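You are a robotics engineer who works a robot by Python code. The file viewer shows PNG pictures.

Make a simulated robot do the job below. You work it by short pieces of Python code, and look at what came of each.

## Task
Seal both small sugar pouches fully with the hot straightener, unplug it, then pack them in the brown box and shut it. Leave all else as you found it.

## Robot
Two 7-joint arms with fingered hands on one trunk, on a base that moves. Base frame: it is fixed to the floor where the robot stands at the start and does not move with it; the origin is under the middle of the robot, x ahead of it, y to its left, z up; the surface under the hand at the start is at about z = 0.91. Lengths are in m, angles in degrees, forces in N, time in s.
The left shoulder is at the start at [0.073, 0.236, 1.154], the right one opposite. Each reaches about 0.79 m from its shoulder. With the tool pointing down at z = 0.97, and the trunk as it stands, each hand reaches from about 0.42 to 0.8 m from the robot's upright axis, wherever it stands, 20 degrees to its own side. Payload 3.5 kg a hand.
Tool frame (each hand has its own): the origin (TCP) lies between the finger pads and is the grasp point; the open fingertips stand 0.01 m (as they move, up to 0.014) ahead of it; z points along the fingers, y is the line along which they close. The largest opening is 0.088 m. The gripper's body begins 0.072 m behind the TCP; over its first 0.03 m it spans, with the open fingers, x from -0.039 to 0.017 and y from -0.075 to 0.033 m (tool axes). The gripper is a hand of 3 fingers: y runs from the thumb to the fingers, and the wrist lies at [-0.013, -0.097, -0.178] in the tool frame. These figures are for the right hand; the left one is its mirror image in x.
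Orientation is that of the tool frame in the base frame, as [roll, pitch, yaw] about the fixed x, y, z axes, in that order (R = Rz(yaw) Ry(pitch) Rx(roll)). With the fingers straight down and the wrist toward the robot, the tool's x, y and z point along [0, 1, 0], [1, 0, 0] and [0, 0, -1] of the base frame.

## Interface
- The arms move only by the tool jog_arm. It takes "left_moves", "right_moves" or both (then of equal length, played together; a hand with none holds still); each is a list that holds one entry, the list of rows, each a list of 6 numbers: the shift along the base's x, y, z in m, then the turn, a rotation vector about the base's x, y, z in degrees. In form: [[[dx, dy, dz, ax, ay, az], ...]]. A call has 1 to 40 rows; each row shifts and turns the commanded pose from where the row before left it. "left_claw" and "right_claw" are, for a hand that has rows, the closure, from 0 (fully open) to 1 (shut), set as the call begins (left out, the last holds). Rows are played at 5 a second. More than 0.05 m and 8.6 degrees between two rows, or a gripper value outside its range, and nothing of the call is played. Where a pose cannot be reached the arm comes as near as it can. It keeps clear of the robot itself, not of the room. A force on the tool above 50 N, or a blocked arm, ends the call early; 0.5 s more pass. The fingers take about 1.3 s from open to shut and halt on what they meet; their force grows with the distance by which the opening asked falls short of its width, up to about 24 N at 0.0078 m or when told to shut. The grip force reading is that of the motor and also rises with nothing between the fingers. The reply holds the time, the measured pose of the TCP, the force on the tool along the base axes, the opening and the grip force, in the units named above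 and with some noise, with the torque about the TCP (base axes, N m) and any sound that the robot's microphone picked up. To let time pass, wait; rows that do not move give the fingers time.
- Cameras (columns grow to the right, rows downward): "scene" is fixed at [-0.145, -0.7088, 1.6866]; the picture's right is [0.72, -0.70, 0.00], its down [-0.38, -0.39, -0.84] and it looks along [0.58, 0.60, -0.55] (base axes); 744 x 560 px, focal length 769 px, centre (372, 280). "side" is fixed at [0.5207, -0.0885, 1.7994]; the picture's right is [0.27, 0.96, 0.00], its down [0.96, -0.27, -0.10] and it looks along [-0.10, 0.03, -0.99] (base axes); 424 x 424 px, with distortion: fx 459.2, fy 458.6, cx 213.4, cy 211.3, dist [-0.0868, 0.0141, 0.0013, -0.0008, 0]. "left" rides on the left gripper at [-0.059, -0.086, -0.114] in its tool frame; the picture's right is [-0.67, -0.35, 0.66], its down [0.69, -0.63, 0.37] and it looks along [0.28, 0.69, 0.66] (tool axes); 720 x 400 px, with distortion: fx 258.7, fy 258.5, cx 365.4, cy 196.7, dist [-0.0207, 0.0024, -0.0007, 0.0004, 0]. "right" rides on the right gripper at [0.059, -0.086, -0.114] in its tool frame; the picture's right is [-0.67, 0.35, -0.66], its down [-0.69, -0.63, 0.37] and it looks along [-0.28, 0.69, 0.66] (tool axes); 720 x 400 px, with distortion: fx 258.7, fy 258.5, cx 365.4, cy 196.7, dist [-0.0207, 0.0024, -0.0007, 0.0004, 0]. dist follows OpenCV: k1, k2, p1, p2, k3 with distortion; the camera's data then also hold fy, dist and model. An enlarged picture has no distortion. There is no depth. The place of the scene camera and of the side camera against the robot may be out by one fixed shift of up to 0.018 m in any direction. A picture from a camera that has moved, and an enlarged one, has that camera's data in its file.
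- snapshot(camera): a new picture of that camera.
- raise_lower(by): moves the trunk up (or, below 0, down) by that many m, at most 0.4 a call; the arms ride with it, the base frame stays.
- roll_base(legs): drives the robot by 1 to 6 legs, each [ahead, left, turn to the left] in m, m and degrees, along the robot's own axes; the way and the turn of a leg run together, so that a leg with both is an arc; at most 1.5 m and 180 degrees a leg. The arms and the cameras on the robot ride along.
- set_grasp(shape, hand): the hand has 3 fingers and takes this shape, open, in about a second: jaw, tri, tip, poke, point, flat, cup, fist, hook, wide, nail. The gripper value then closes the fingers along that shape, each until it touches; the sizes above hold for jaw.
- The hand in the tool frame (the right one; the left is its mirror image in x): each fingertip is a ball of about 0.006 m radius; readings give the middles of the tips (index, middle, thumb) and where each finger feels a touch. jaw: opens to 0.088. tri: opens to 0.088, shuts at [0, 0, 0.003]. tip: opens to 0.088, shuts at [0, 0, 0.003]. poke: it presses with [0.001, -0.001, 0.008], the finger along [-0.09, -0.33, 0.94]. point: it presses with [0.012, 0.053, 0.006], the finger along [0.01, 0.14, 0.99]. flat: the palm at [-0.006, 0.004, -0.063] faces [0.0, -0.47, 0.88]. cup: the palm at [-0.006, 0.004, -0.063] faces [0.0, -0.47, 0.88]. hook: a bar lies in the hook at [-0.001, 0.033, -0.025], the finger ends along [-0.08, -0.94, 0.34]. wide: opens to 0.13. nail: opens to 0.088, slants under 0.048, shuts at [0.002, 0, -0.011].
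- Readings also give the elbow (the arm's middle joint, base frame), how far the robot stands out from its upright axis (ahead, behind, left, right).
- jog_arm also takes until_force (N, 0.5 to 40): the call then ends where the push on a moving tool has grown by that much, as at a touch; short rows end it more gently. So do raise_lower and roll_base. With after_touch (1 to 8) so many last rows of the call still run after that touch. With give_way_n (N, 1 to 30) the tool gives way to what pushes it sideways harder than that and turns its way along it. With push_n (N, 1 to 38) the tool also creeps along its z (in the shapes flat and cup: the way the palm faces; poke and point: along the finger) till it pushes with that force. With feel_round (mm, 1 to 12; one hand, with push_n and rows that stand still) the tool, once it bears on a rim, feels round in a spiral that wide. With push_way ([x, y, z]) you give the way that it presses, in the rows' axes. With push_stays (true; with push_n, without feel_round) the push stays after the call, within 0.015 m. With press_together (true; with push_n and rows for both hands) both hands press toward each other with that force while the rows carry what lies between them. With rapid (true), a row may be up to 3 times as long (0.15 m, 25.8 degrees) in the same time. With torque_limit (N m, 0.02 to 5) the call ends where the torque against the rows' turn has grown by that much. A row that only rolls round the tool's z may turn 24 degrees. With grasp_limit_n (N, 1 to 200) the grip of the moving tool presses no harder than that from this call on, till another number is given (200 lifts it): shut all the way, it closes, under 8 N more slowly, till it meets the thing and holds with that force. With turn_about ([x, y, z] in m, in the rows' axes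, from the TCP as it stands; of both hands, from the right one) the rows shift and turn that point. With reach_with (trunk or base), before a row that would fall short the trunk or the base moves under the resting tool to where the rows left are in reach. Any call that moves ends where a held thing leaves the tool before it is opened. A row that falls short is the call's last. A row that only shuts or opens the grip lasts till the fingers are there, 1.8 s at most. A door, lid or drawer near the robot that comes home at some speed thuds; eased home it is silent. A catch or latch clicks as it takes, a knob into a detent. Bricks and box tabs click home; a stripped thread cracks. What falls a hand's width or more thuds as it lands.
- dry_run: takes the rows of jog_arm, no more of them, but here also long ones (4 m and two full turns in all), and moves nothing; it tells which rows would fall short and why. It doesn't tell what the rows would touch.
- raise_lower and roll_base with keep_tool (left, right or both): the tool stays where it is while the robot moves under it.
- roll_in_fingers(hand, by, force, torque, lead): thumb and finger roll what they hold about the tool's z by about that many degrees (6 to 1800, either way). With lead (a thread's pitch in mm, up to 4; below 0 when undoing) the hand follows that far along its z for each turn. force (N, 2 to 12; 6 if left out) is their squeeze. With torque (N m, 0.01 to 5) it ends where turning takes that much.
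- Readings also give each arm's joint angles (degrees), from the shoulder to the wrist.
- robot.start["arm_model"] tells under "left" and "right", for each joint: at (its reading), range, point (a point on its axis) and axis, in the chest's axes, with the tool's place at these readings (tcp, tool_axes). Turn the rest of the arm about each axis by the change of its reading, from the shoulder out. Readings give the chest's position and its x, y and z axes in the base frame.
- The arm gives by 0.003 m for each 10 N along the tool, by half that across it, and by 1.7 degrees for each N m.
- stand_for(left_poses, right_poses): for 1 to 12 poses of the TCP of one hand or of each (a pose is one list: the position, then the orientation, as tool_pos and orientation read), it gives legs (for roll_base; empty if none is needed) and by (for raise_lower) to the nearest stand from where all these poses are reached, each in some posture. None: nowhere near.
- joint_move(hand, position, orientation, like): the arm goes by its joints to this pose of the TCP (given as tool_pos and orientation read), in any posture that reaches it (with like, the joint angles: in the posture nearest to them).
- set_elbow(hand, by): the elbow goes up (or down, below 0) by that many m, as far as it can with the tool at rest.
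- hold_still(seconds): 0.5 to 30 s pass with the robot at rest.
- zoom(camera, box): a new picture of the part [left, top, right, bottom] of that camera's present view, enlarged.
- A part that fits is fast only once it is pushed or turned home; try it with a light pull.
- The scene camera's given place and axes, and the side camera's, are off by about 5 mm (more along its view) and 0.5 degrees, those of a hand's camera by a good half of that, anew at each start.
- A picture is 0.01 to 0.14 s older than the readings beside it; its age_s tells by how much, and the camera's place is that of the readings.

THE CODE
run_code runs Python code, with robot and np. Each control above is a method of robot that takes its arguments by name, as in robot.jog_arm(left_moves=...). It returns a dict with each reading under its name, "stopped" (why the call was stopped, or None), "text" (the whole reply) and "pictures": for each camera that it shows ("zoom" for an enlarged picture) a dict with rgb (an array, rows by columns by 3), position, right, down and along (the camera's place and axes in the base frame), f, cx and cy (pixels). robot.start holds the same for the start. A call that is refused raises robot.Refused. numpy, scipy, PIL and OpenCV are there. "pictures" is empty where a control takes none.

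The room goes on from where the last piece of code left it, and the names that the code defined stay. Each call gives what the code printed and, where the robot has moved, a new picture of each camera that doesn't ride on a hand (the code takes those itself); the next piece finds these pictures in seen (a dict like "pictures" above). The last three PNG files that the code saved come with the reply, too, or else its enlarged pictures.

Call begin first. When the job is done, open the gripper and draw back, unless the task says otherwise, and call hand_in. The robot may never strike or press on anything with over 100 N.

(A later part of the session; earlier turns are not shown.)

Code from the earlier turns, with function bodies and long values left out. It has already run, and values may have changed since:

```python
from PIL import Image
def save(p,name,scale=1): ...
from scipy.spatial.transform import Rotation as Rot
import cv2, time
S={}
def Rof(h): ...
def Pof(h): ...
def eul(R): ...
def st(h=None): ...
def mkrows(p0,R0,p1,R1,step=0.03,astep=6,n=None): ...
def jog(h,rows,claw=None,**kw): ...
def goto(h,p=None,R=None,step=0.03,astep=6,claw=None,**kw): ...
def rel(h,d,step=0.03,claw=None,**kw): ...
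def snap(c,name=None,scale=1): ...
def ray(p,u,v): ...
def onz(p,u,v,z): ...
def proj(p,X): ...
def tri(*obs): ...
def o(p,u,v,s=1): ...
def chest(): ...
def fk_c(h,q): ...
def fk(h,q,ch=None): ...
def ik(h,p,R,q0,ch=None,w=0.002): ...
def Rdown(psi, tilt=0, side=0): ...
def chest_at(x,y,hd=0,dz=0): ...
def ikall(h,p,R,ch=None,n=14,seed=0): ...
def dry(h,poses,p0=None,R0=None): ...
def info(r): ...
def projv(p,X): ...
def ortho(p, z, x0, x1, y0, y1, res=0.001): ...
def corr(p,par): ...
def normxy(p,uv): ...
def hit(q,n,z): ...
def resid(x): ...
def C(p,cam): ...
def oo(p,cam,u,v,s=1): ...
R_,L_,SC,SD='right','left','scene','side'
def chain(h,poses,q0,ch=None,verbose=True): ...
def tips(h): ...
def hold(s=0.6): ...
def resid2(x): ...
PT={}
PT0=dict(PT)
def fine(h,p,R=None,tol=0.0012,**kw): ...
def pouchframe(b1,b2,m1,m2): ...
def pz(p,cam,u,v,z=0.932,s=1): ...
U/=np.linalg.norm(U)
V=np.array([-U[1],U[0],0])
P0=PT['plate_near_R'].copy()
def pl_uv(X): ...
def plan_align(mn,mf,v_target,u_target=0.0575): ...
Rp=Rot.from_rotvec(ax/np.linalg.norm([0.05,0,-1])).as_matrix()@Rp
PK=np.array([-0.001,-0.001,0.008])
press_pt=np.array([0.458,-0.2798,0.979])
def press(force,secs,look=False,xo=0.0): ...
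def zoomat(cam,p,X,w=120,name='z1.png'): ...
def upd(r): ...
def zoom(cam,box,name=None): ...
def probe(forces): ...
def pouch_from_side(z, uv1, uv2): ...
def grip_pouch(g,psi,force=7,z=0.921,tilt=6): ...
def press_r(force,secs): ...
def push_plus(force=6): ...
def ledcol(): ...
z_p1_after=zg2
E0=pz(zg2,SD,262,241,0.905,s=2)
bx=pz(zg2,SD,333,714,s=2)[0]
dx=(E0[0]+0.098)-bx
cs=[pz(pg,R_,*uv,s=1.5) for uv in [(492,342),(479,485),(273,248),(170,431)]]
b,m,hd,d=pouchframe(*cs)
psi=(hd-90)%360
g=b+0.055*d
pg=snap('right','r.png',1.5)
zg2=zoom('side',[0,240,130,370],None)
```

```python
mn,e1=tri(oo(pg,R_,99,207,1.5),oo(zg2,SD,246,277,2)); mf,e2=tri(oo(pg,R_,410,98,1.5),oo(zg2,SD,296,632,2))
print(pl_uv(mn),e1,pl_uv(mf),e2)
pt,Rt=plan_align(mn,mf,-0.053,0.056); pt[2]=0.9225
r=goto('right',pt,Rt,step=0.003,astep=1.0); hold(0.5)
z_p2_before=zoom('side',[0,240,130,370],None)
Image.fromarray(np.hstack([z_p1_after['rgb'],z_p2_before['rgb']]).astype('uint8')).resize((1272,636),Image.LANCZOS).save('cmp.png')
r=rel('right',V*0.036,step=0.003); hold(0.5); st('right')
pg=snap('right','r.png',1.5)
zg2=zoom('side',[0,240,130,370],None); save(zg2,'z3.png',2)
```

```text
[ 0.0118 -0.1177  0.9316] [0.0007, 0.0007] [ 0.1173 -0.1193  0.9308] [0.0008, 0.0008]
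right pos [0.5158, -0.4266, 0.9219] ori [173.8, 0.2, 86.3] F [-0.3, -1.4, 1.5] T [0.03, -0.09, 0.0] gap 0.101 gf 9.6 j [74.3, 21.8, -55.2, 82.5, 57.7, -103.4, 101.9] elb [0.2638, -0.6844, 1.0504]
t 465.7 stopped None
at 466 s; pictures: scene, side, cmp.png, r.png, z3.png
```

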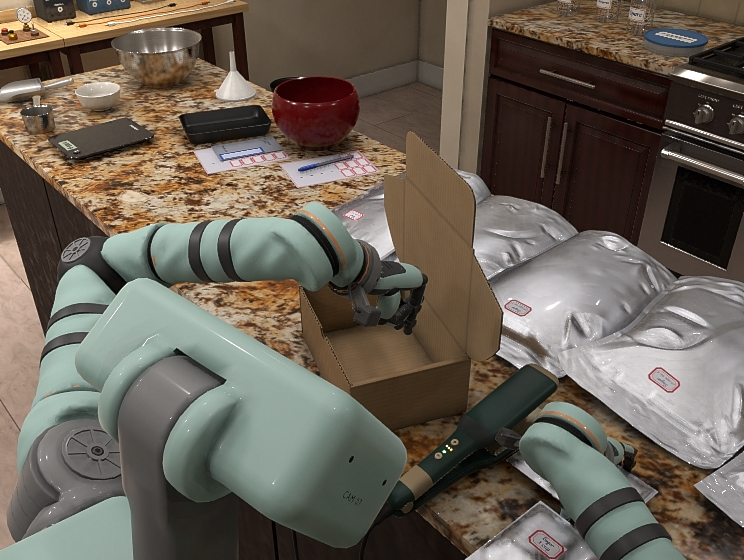

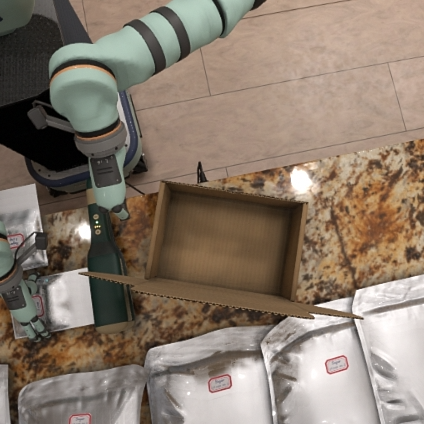

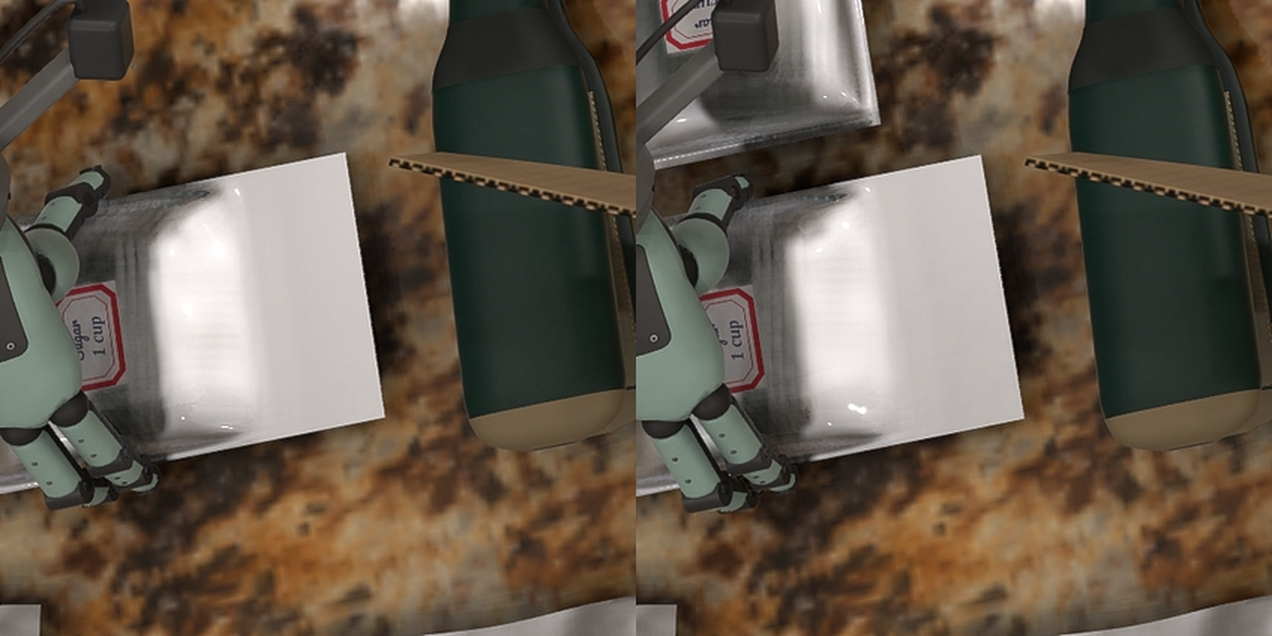

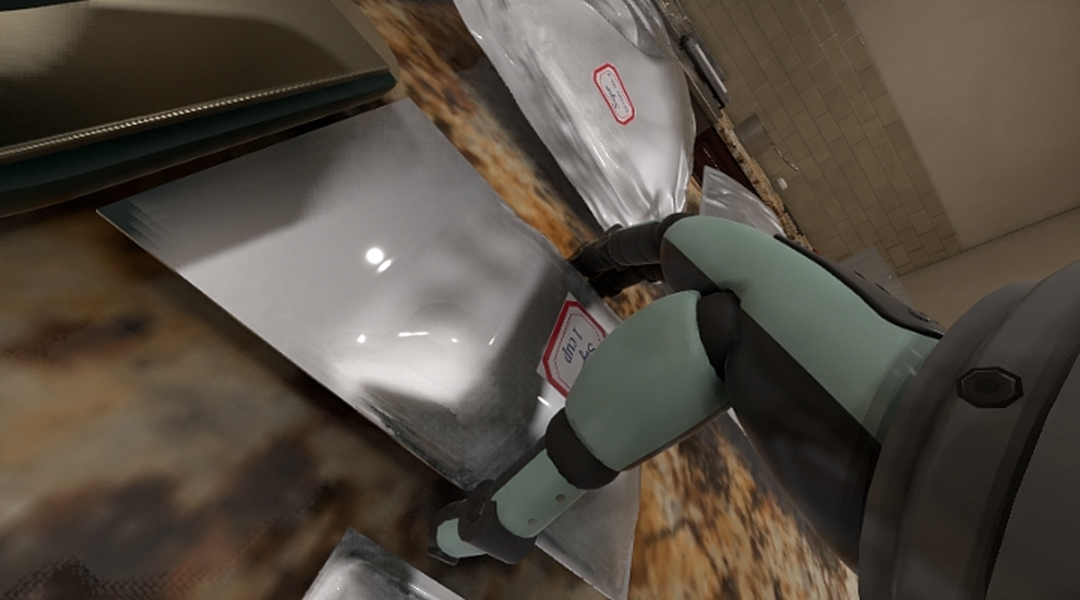

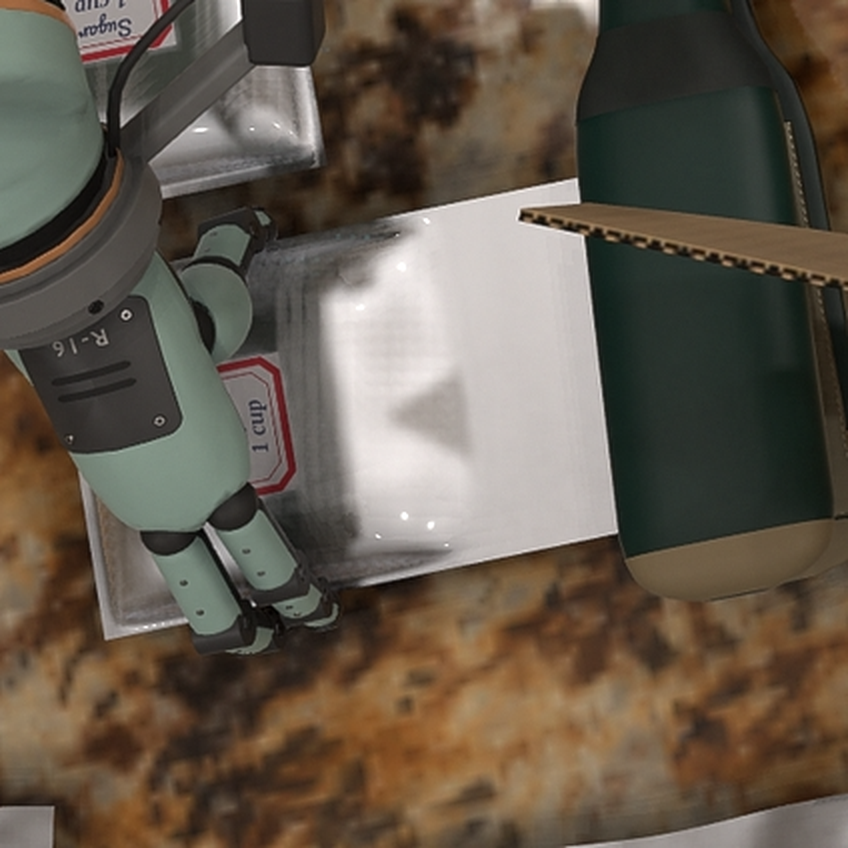

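```python
mn=pz(pg,R_,96,210,0.9315,s=1.5); mf=pz(pg,R_,409,97,0.9315,s=1.5); print(pl_uv(mn),pl_uv(mf))
Rt=Rot.from_rotvec(U*5,degrees=True).as_matrix()@Rof('right')
r=goto('right',Pof('right')+V*0.005+[0,0,0.0005],Rt,step=0.002,astep=1.2)
for i in range(4):
    r=rel('right',V*0.005,step=0.0017); hold(0.5); print(Pof('right'),S['right_mean force'])
pg=snap('right','r.png',1.5)
zg=zoom('scene',[460,360,660,510],'z1.png')
```

```text
[ 0.0023 -0.0156  0.9315] [ 0.1074 -0.0147  0.9315]
[ 0.5157 -0.4156  0.9225] [0.44, -1.26, 1.41]
[ 0.5169 -0.4109  0.9236] [-0.74, -1.25, 1.12]
[ 0.517  -0.4065  0.9234] [-0.53, -0.92, 0.92]
[ 0.5179 -0.4028  0.9231] [-0.1, -1.22, 1.86]
at 473 s; pictures: scene, side, r.png, z1.png
```

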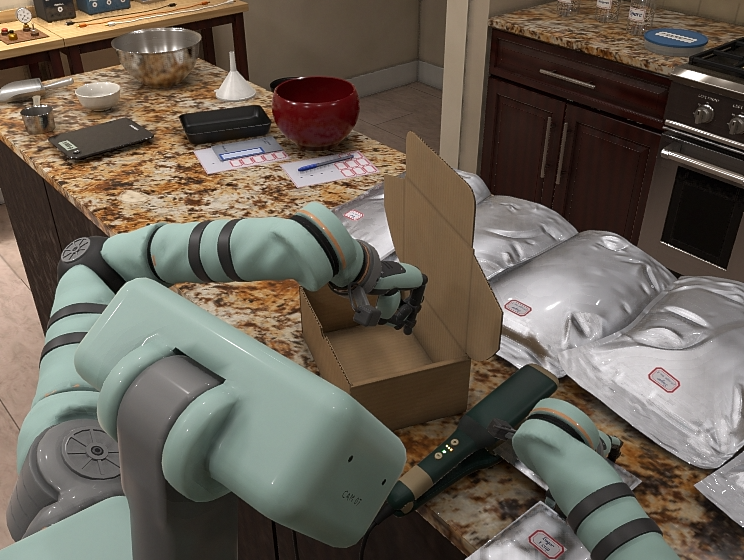

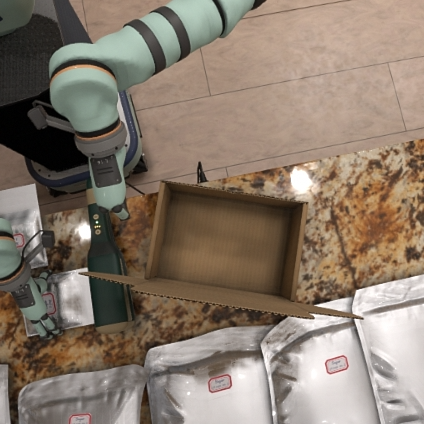

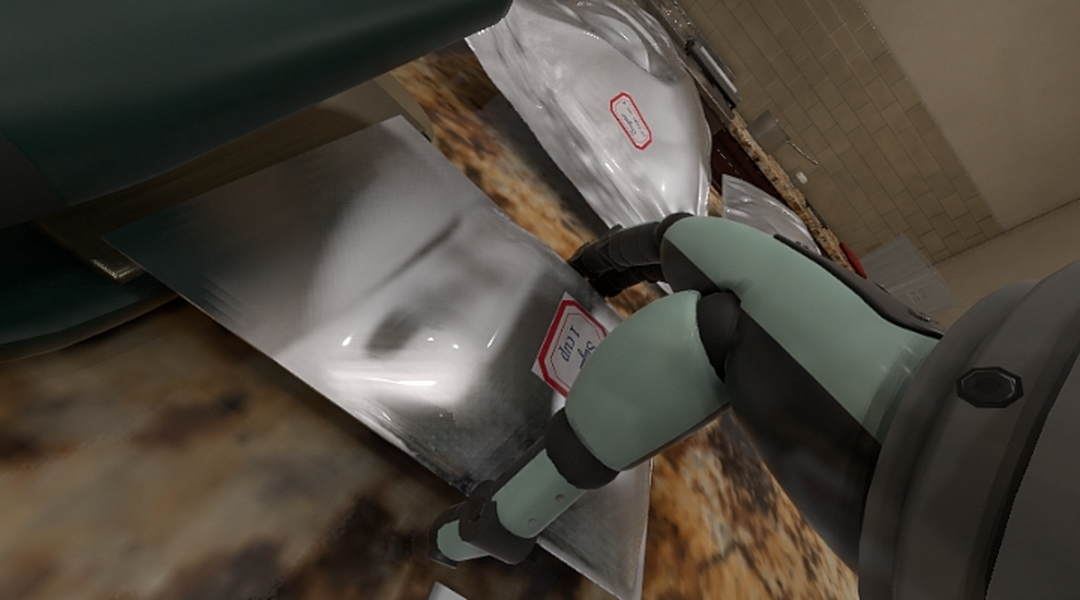

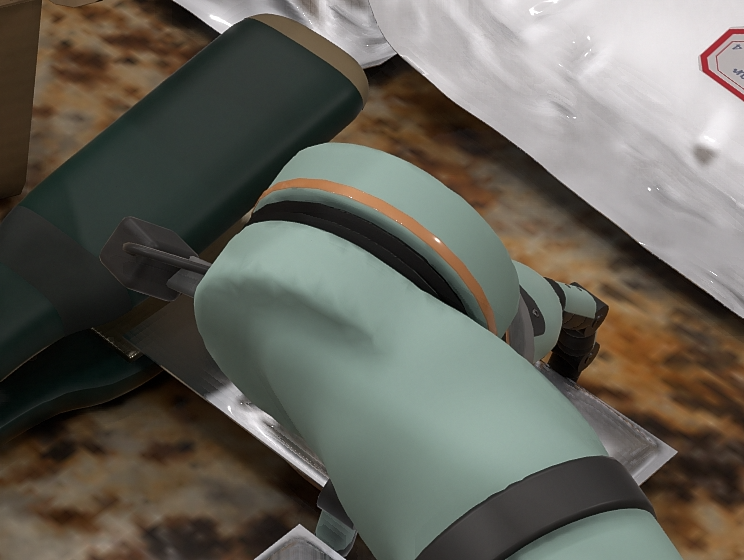

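```python
mn=pz(pg,R_,100,236,s=1.5); mf=pz(pg,R_,400,114,s=1.5); pc=pl_uv(pz(pg,R_,120,278,0.931,s=1.5)); print(pl_uv(mn),pl_uv(mf),pc)
pt,Rt=plan_align(mn,mf,0.040,0.0575+pc[0]); pt[2]=Pof('right')[2]; print(pt-Pof('right'))
r=goto('right',pt,Rt,step=0.002,astep=1.5); hold(0.6); st('right'); print(S['right_mean force'])
r=jog('right',[[0]*6]*6,claw=0.0)
r=rel('right',[0,-0.02,0.06],step=0.015)
r=goto('right',[0.54,-0.45,1.02],Rdown(40,8))
r=goto('right',[0.555,-0.43,0.995],Rdown(75,15))
pb=snap('right')
zbef=zoomat('right',pb,P0+U*0.0575+V*0.012,220,None); save(zbef,'z1.png',1.5)
zg2=zoom('side',[0,240,130,370],None); save(zg2,'z3.png',2)
```

```text
[0.0022 0.0074 0.932 ] [0.1074 0.0084 0.932 ] [-0.0016 -0.0012  0.931 ]
[0.0026 0.0319 0.    ]
right pos [0.5203, -0.3694, 0.9235] ori [173.7, -4.7, 85.9] F [-1.0, -1.5, 1.3] T [0.0, -0.12, -0.08] gap 0.1008 gf 9.6 j [77.5, 14.2, -55.9, 73.3, 54.5, -97.1, 102.9] elb [0.2675, -0.6403, 1.053]
t 477.2 stopped None
[-0.33, -1.43, 1.59]
at 486 s; pictures: scene, side, z1.png, z3.png
```

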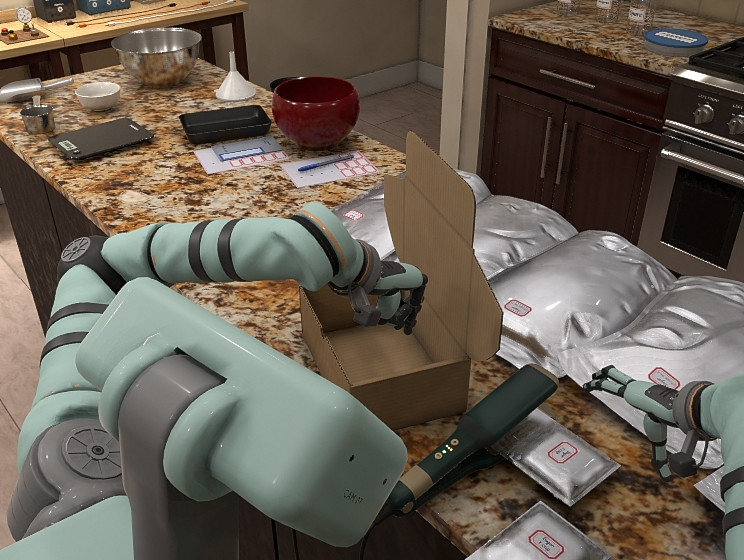

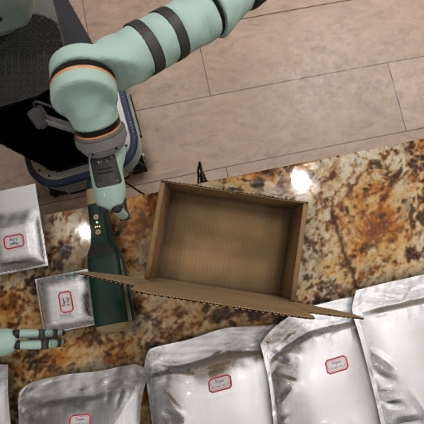

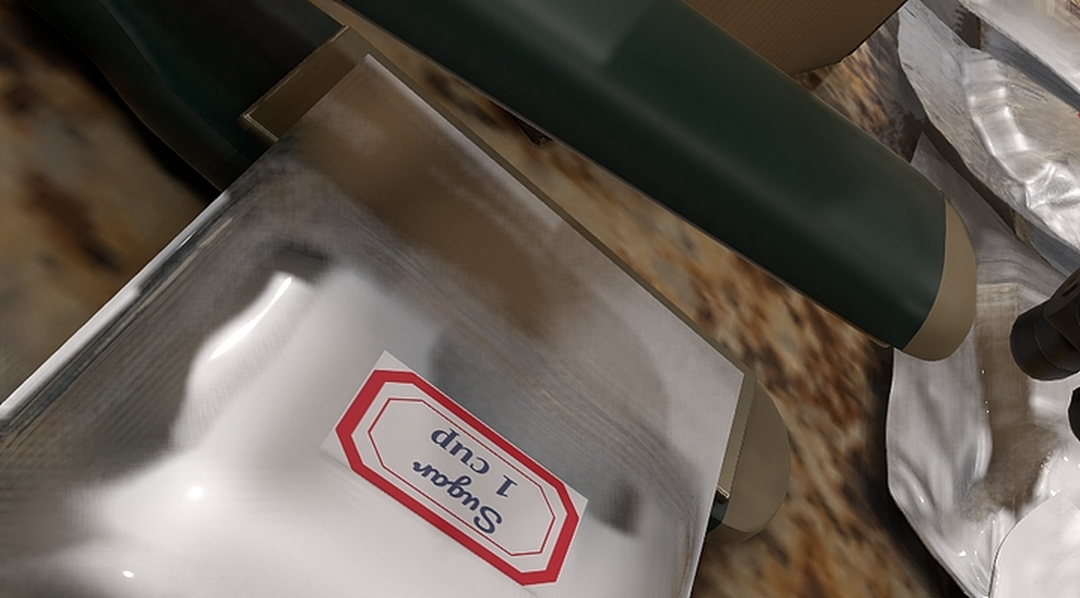

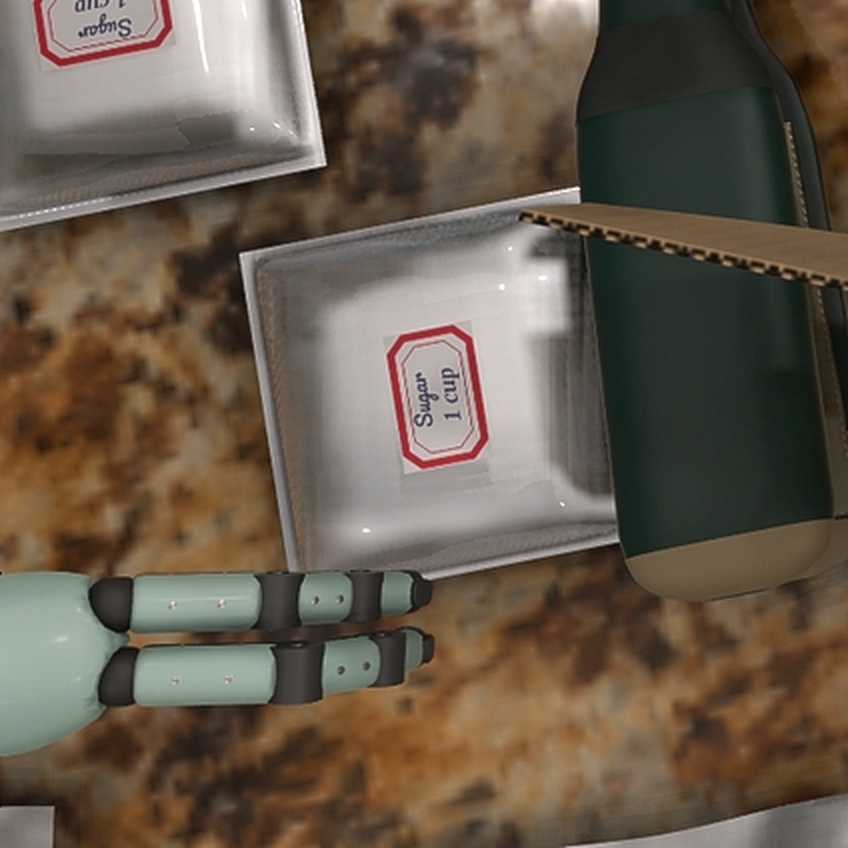

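```python
print(ledcol()[:2])
r=goto('left',[0.42,-0.275,1.06],Rp); r=goto('left',press_pt-Rp@PK+[0,0,0.02],Rp); st('left')
zbef=zoomat('right',pb,P0+U*0.0575+V*0.012,220,None)
o_=press(30,8.5,look=False)
zaft=zoomat('right',pb,P0+U*0.0575+V*0.012,220,None)
Image.fromarray(np.vstack([zbef['rgb'],zaft['rgb']]).astype('uint8')).resize((1080,1200),Image.LANCZOS).save('cmp.png')
```

```text
(np.int64(282), np.int64(0))
left pos [0.4557, -0.2758, 1.0078] ori [157.8, 4.6, 85.8] F [-0.2, -0.2, 0.3] T [-0.02, 0.0, 0.0] gap 0.0001 gf 0.1 j [63.0, 60.8, -48.8, 124.7, 54.3, -89.2, 100.5] elb [0.186, 0.0223, 1.0918]
t 488.6 stopped None
>> 493.1 heard: click
pressed 2.1 [-1.2, 2.2, 32.3] [ 0.4731 -0.2809  0.9539]
left joints allow a turn about the tool's z of: [50.0, -100.0]
heard: click
held 8.4 [10.04, 0.97, 31.37] [ 0.4719 -0.2817  0.9534]

up 10.5 [ 0.4622 -0.2815  0.998 ]
left joints allow a turn about the tool's z of: [300.0, -50.0]
at 502 s; pictures: scene, side, cmp.png
```

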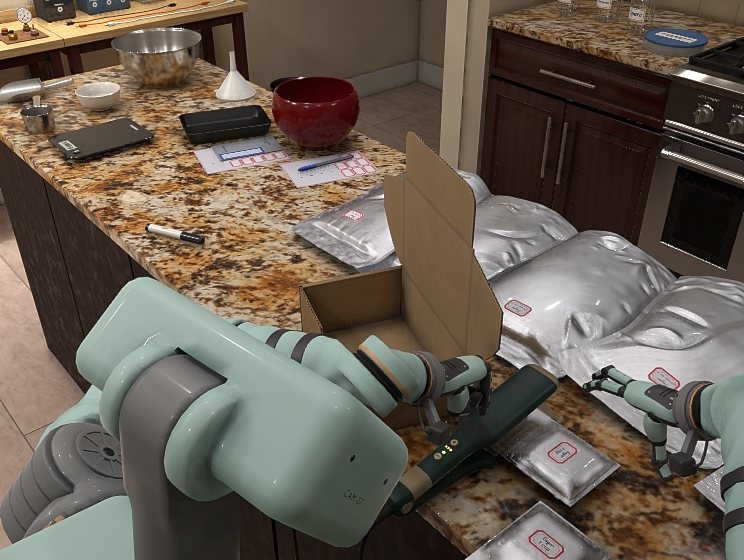

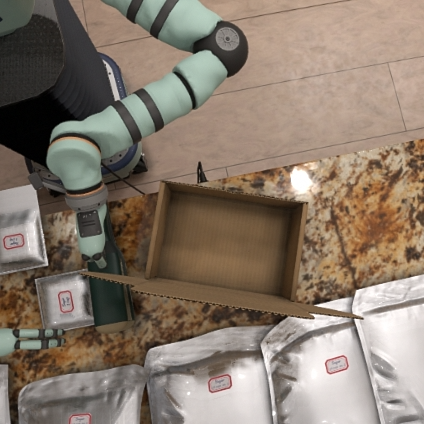

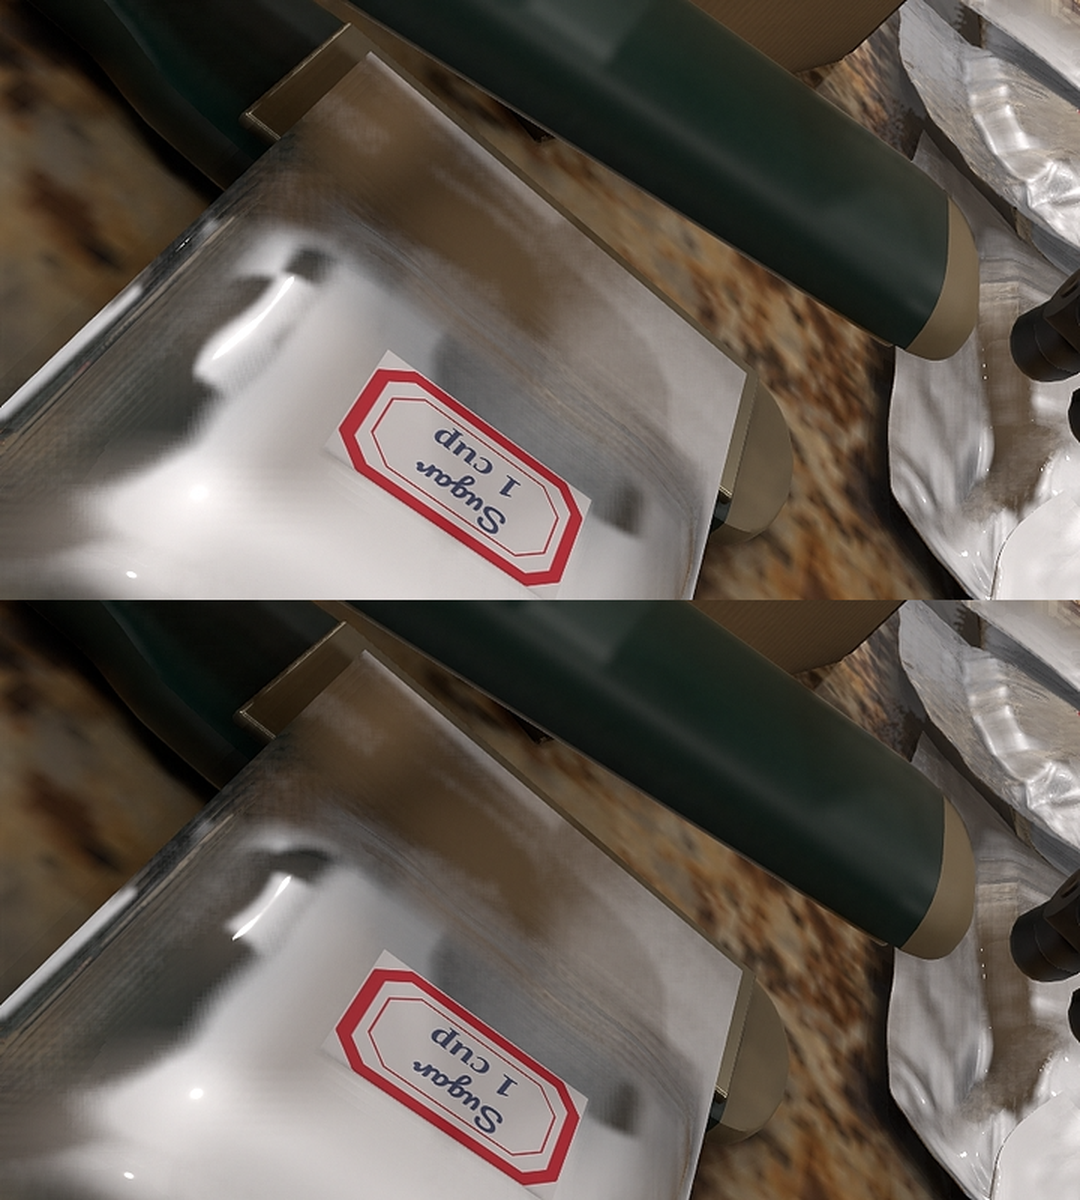

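```python
r=goto('left',[0.40,-0.20,1.12],Rdown(-4,10))
r=goto('right',[0.53,-0.44,1.03],Rdown(20,6))
zg2=zoom('side',[0,240,130,370],None)
bc=P0+U*0.0575+V*(-0.1185); ang=-4.8; d=np.array([-np.sin(np.radians(ang)),np.cos(np.radians(ang)),0])
grip_pouch(bc+0.058*d,ang,force=10)
r=rel('right',-V*0.007-U*0.0035,step=0.002)
r=jog('right',[[0]*6]*6,claw=0.0)
r=rel('right',[0,-0.02,0.06],step=0.015)
r=goto('right',[0.54,-0.45,1.02],Rdown(40,8))
r=goto('right',[0.555,-0.43,0.995],Rdown(75,15))
pb=snap('right')
zbef=zoomat('right',pb,P0+U*0.0575+V*0.012,220,None); save(zbef,'z1.png',1.5)
```

```text
right pos [0.5206, -0.3721, 0.9236] ori [174.1, -0.1, 85.1] F [-0.9, 0.6, 2.6] T [-0.01, -0.06, 0.02] gap 0.1009 gf 10.0 j [82.0, 14.0, -61.0, 70.2, 59.4, -99.4, 104.7] elb [0.2728, -0.6293, 1.0758]
t 514.8 stopped None
[-0.15, -0.09, 1.88] [[0.0047, 0.0507, -0.0041], [-0.0089, 0.0513, -0.0032], [0.0008, -0.0524, -0.015]]
at 524 s; pictures: scene, side, z1.png
```

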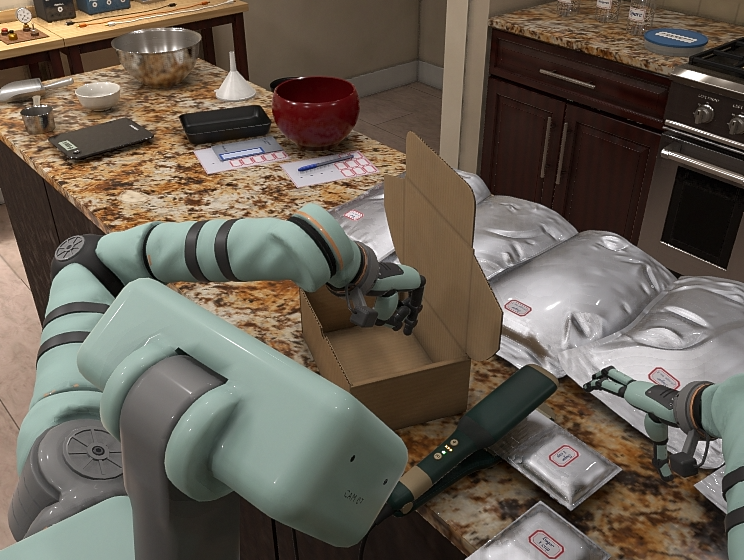

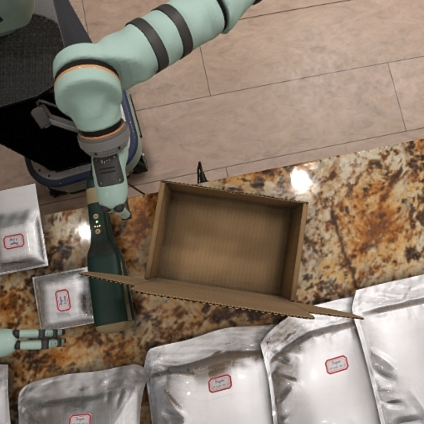

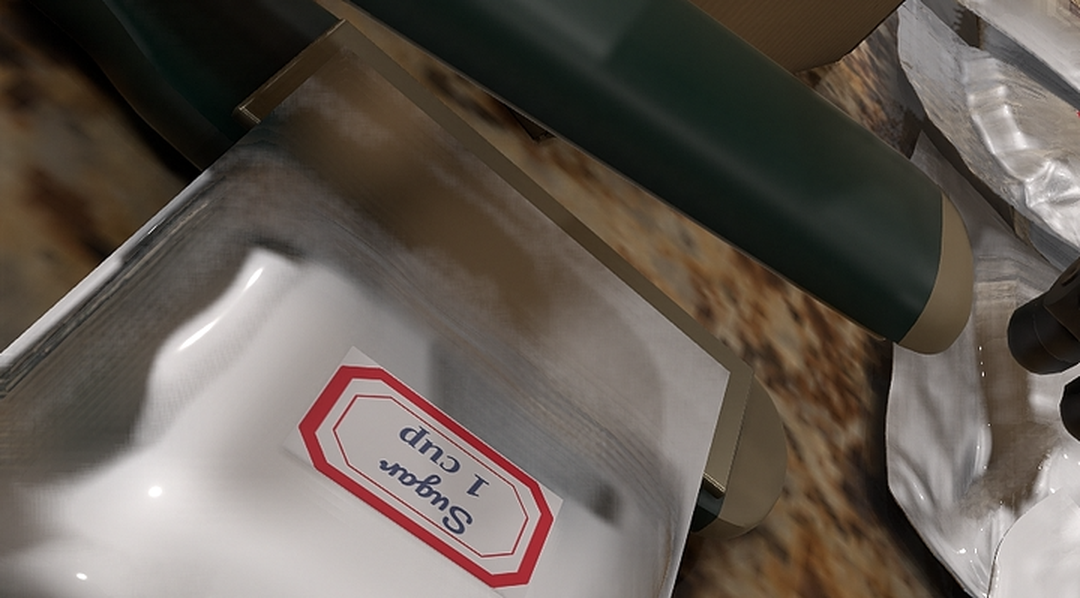

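```python
r=goto('left',[0.42,-0.275,1.06],Rp); r=goto('left',press_pt-Rp@PK+[0,0,0.02],Rp)
o_=press(28,6.0,look=False)
zaft=zoomat('right',pb,P0+U*0.0575+V*0.012,220,None); save(zaft,'z1.png',1.5)
r=goto('left',[0.40,-0.20,1.12],Rdown(-4,10))
r=goto('right',[0.53,-0.44,1.03],Rdown(20,6))
bc=P0+U*0.054+V*(-0.1245)
grip_pouch(bc+0.06*d,ang,force=10)
r=rel('right',-V*0.06+U*0.005,step=0.003)
r=goto('right',[0.513,-0.56,0.9225],Rdown(-4.4,6),step=0.004); st('right')
pg=snap('right','r.png',1.5)
```

```text
>> 529.0 heard: click
pressed 2.1 [3.3, 1.3, 28.6] [ 0.4648 -0.2802  0.9565]
left joints allow a turn about the tool's z of: [50.0, -60.0]
held 5.9 [4.84, 0.74, 27.97] [ 0.4646 -0.281   0.956 ]

up 7.4 [ 0.4547 -0.2798  0.9999]
left joints allow a turn about the tool's z of: [300.0, -50.0]
right pos [0.5163, -0.3721, 0.9216] ori [173.8, 0.0, 85.3] F [0.9, 0.3, 2.9] T [0.0, -0.14, 0.0] gap 0.0994 gf 9.5 j [83.0, 15.6, -63.8, 72.4, 61.1, -99.2, 107.1] elb [0.2765, -0.6403, 1.0843]
t 549.6 stopped None
[0.62, -0.02, 2.37] [[0.0056, 0.0527, -0.0038], [-0.0089, 0.0522, -0.0036], [0.0007, -0.0519, -0.0164]]
right pos [0.513, -0.5595, 0.9236] ori [174.0, 0.2, 85.6] F [0.2, 2.8, 3.3] T [0.01, -0.12, 0.01] gap 0.0985 gf 10.1 j [70.0, 45.9, -57.9, 98.0, 63.2, -93.5, 97.9] elb [0.2391, -0.8052, 1.0756]
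t 561.0 stopped None
at 561 s; pictures: scene, side, z1.png, r.png
```

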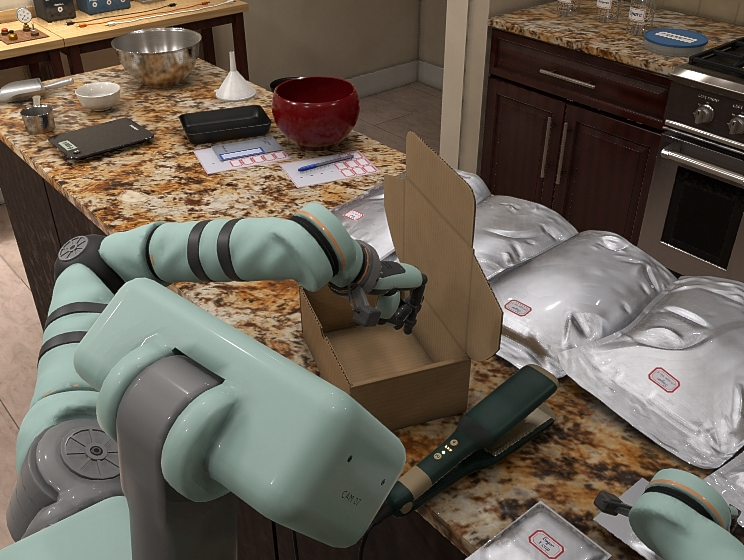

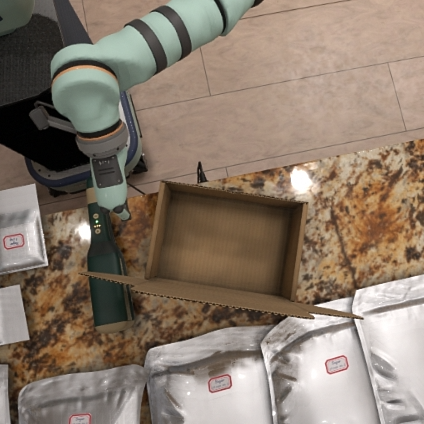

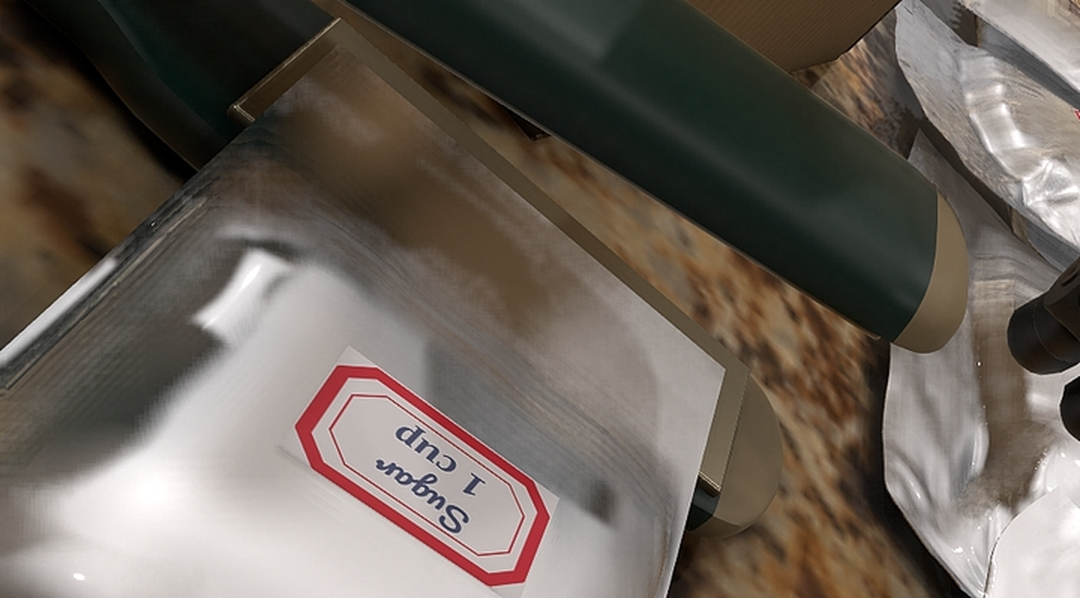

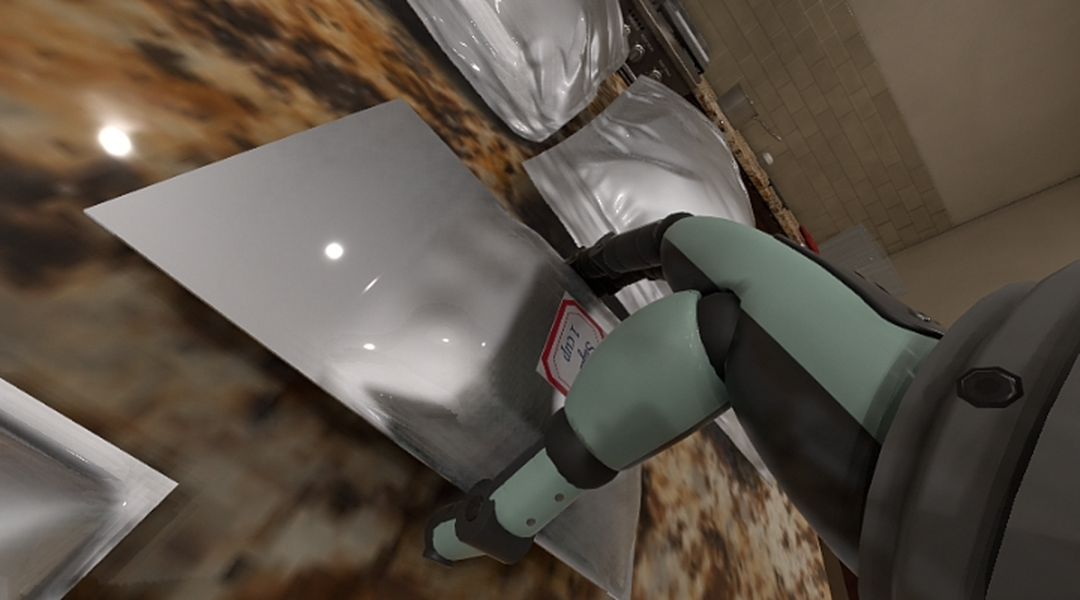

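```python
r=goto('right',[0.49,-0.635,0.9225],Rdown(-4.4,6),step=0.004)
r=goto('right',[0.465,-0.64,0.9225],Rdown(45,6),step=0.004,astep=2.5)
r=goto('right',[0.42,-0.64,0.9225],Rdown(86,6),step=0.004,astep=2.5); hold(0.5); st('right')
pg=snap('right','r.png',1.5)
```

```text
right pos [0.4191, -0.64, 0.9221] ori [174.5, -0.1, 175.5] F [2.3, -0.3, 5.7] T [0.19, 0.05, -0.05] gap 0.0989 gf 10.1 j [58.1, 65.4, -46.8, 91.2, 135.7, -77.5, -36.2] elb [0.1686, -0.8962, 1.0928]
t 574.2 stopped None
at 574 s; pictures: scene, side, r.png
```

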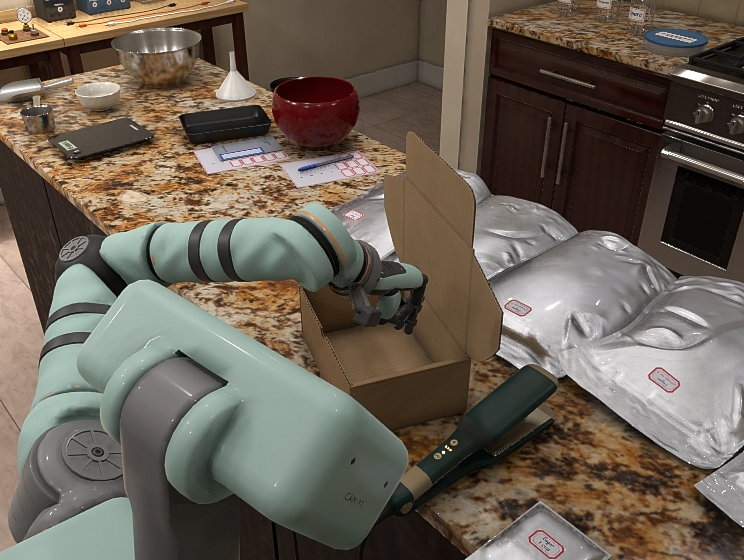

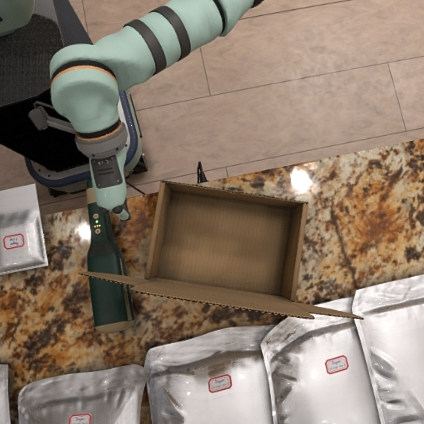

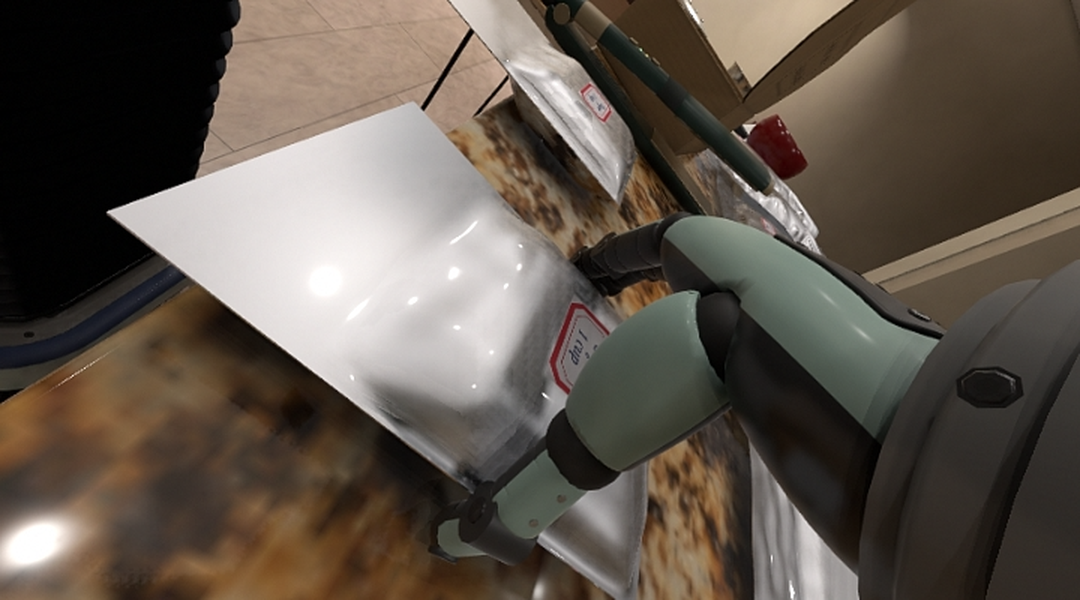

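```python
m1=pz(pg,R_,106,212,s=1.5); m2=pz(pg,R_,414,101,s=1.5); e1=pz(pg,R_,190,283,0.908,s=1.5); e2=pz(pg,R_,446,133,0.908,s=1.5); print(m1,m2,e1,e2)
mc=(m1+m2)/2; ex=np.interp(mc[1],[e1[1],e2[1]],[e1[0],e2[0]]); dx=(ex-0.060)-mc[0]; print(ex,dx)
r=rel('right',[dx,0.004,0],step=0.003)
r=jog('right',[[0]*6]*6,claw=0.0); hold(0.6)
r=rel('right',[0,0,0.08],step=0.02)
r=goto('right',[0.42,-0.64,1.08],Rdown(30,6)); 
pg=snap('right','r.png',1.5)
z=zoom('scene',[420,420,480,470]); zz=zoom('side',[80,205,115,240])
Image.fromarray(np.hstack([cv2.resize(np.asarray(z['rgb']).astype('uint8'),(563,424)),np.asarray(zz['rgb']).astype('uint8')])).save('z1.png')
```

```text
[ 0.313  -0.6855  0.932 ] [ 0.3232 -0.5817  0.932 ] [ 0.325  -0.6773  0.908 ] [ 0.3352 -0.5434  0.908 ]
0.3283181480683158 -0.04976460933080229
at 586 s; pictures: scene, side, r.png, z1.png
```

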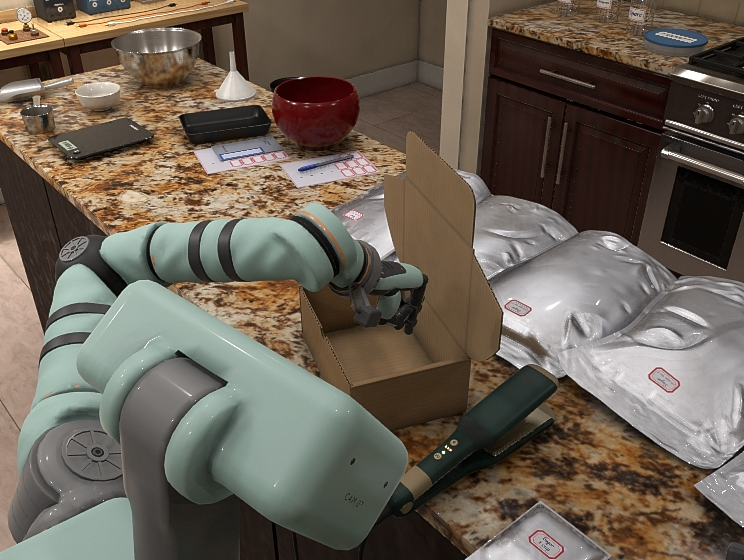

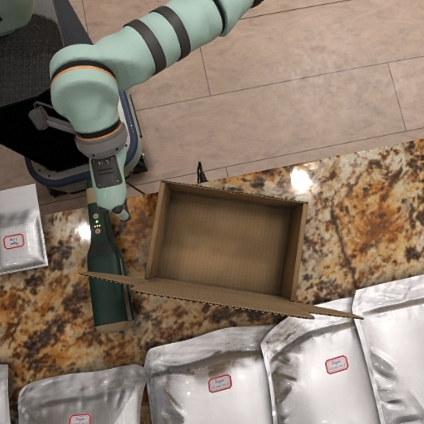

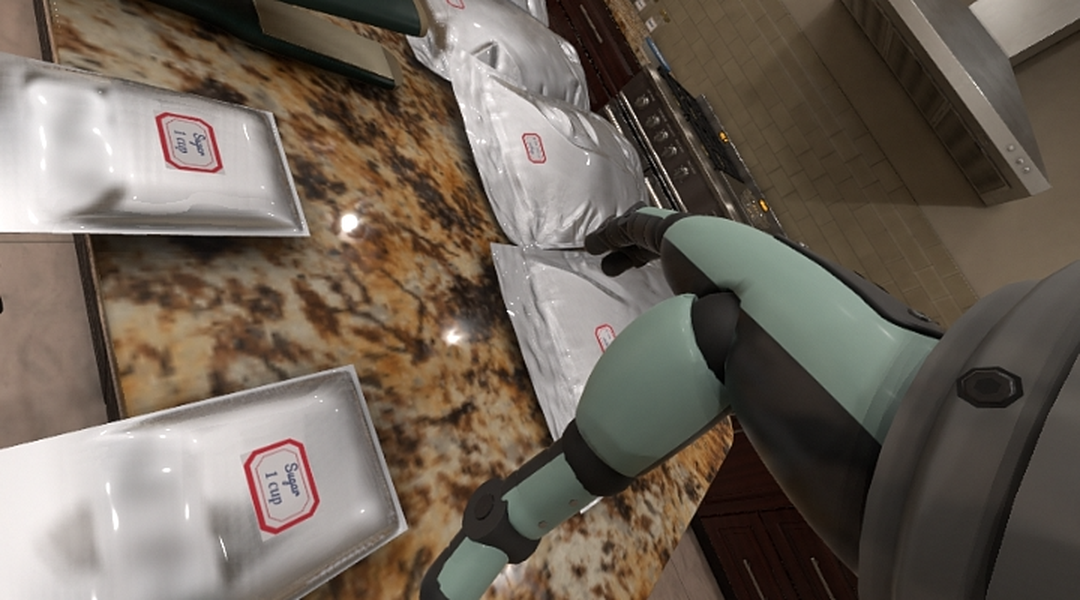

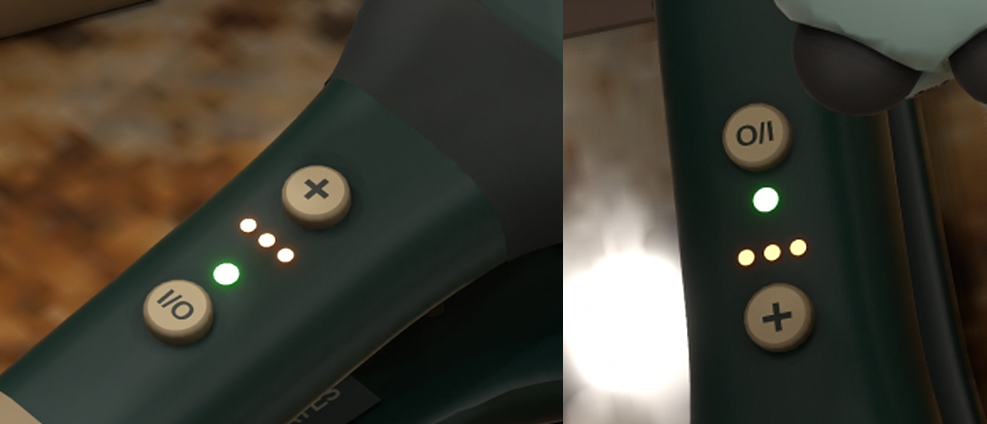

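```python
X,e=tri(oo(z,SC,316*744/563,192*560/424),oo(zz,SD,777-563,317)); print(X,e,PT0['plus'])
PT['plus']=X+[0.001,0,0]
r=goto('left',[0.405,-0.275,1.03],Rp)
push_plus()
r=rel('left',[-0.0,0.0,0.04]); 
z=zoom('scene',[410,400,490,470],'z1.png')
```

```text
[ 0.4118 -0.2767  0.9714] [0.0001, 0.0001] [ 0.4148 -0.2765  0.9713]
[ 0.4125 -0.2777  0.9865] [ 0.4113 -0.277   0.9874]
>> 596.0 heard: click, click
[ 0.4153 -0.2765  0.9756] [0.4, 0.2, 3.1]
at 597 s; pictures: scene, side, z1.png
```

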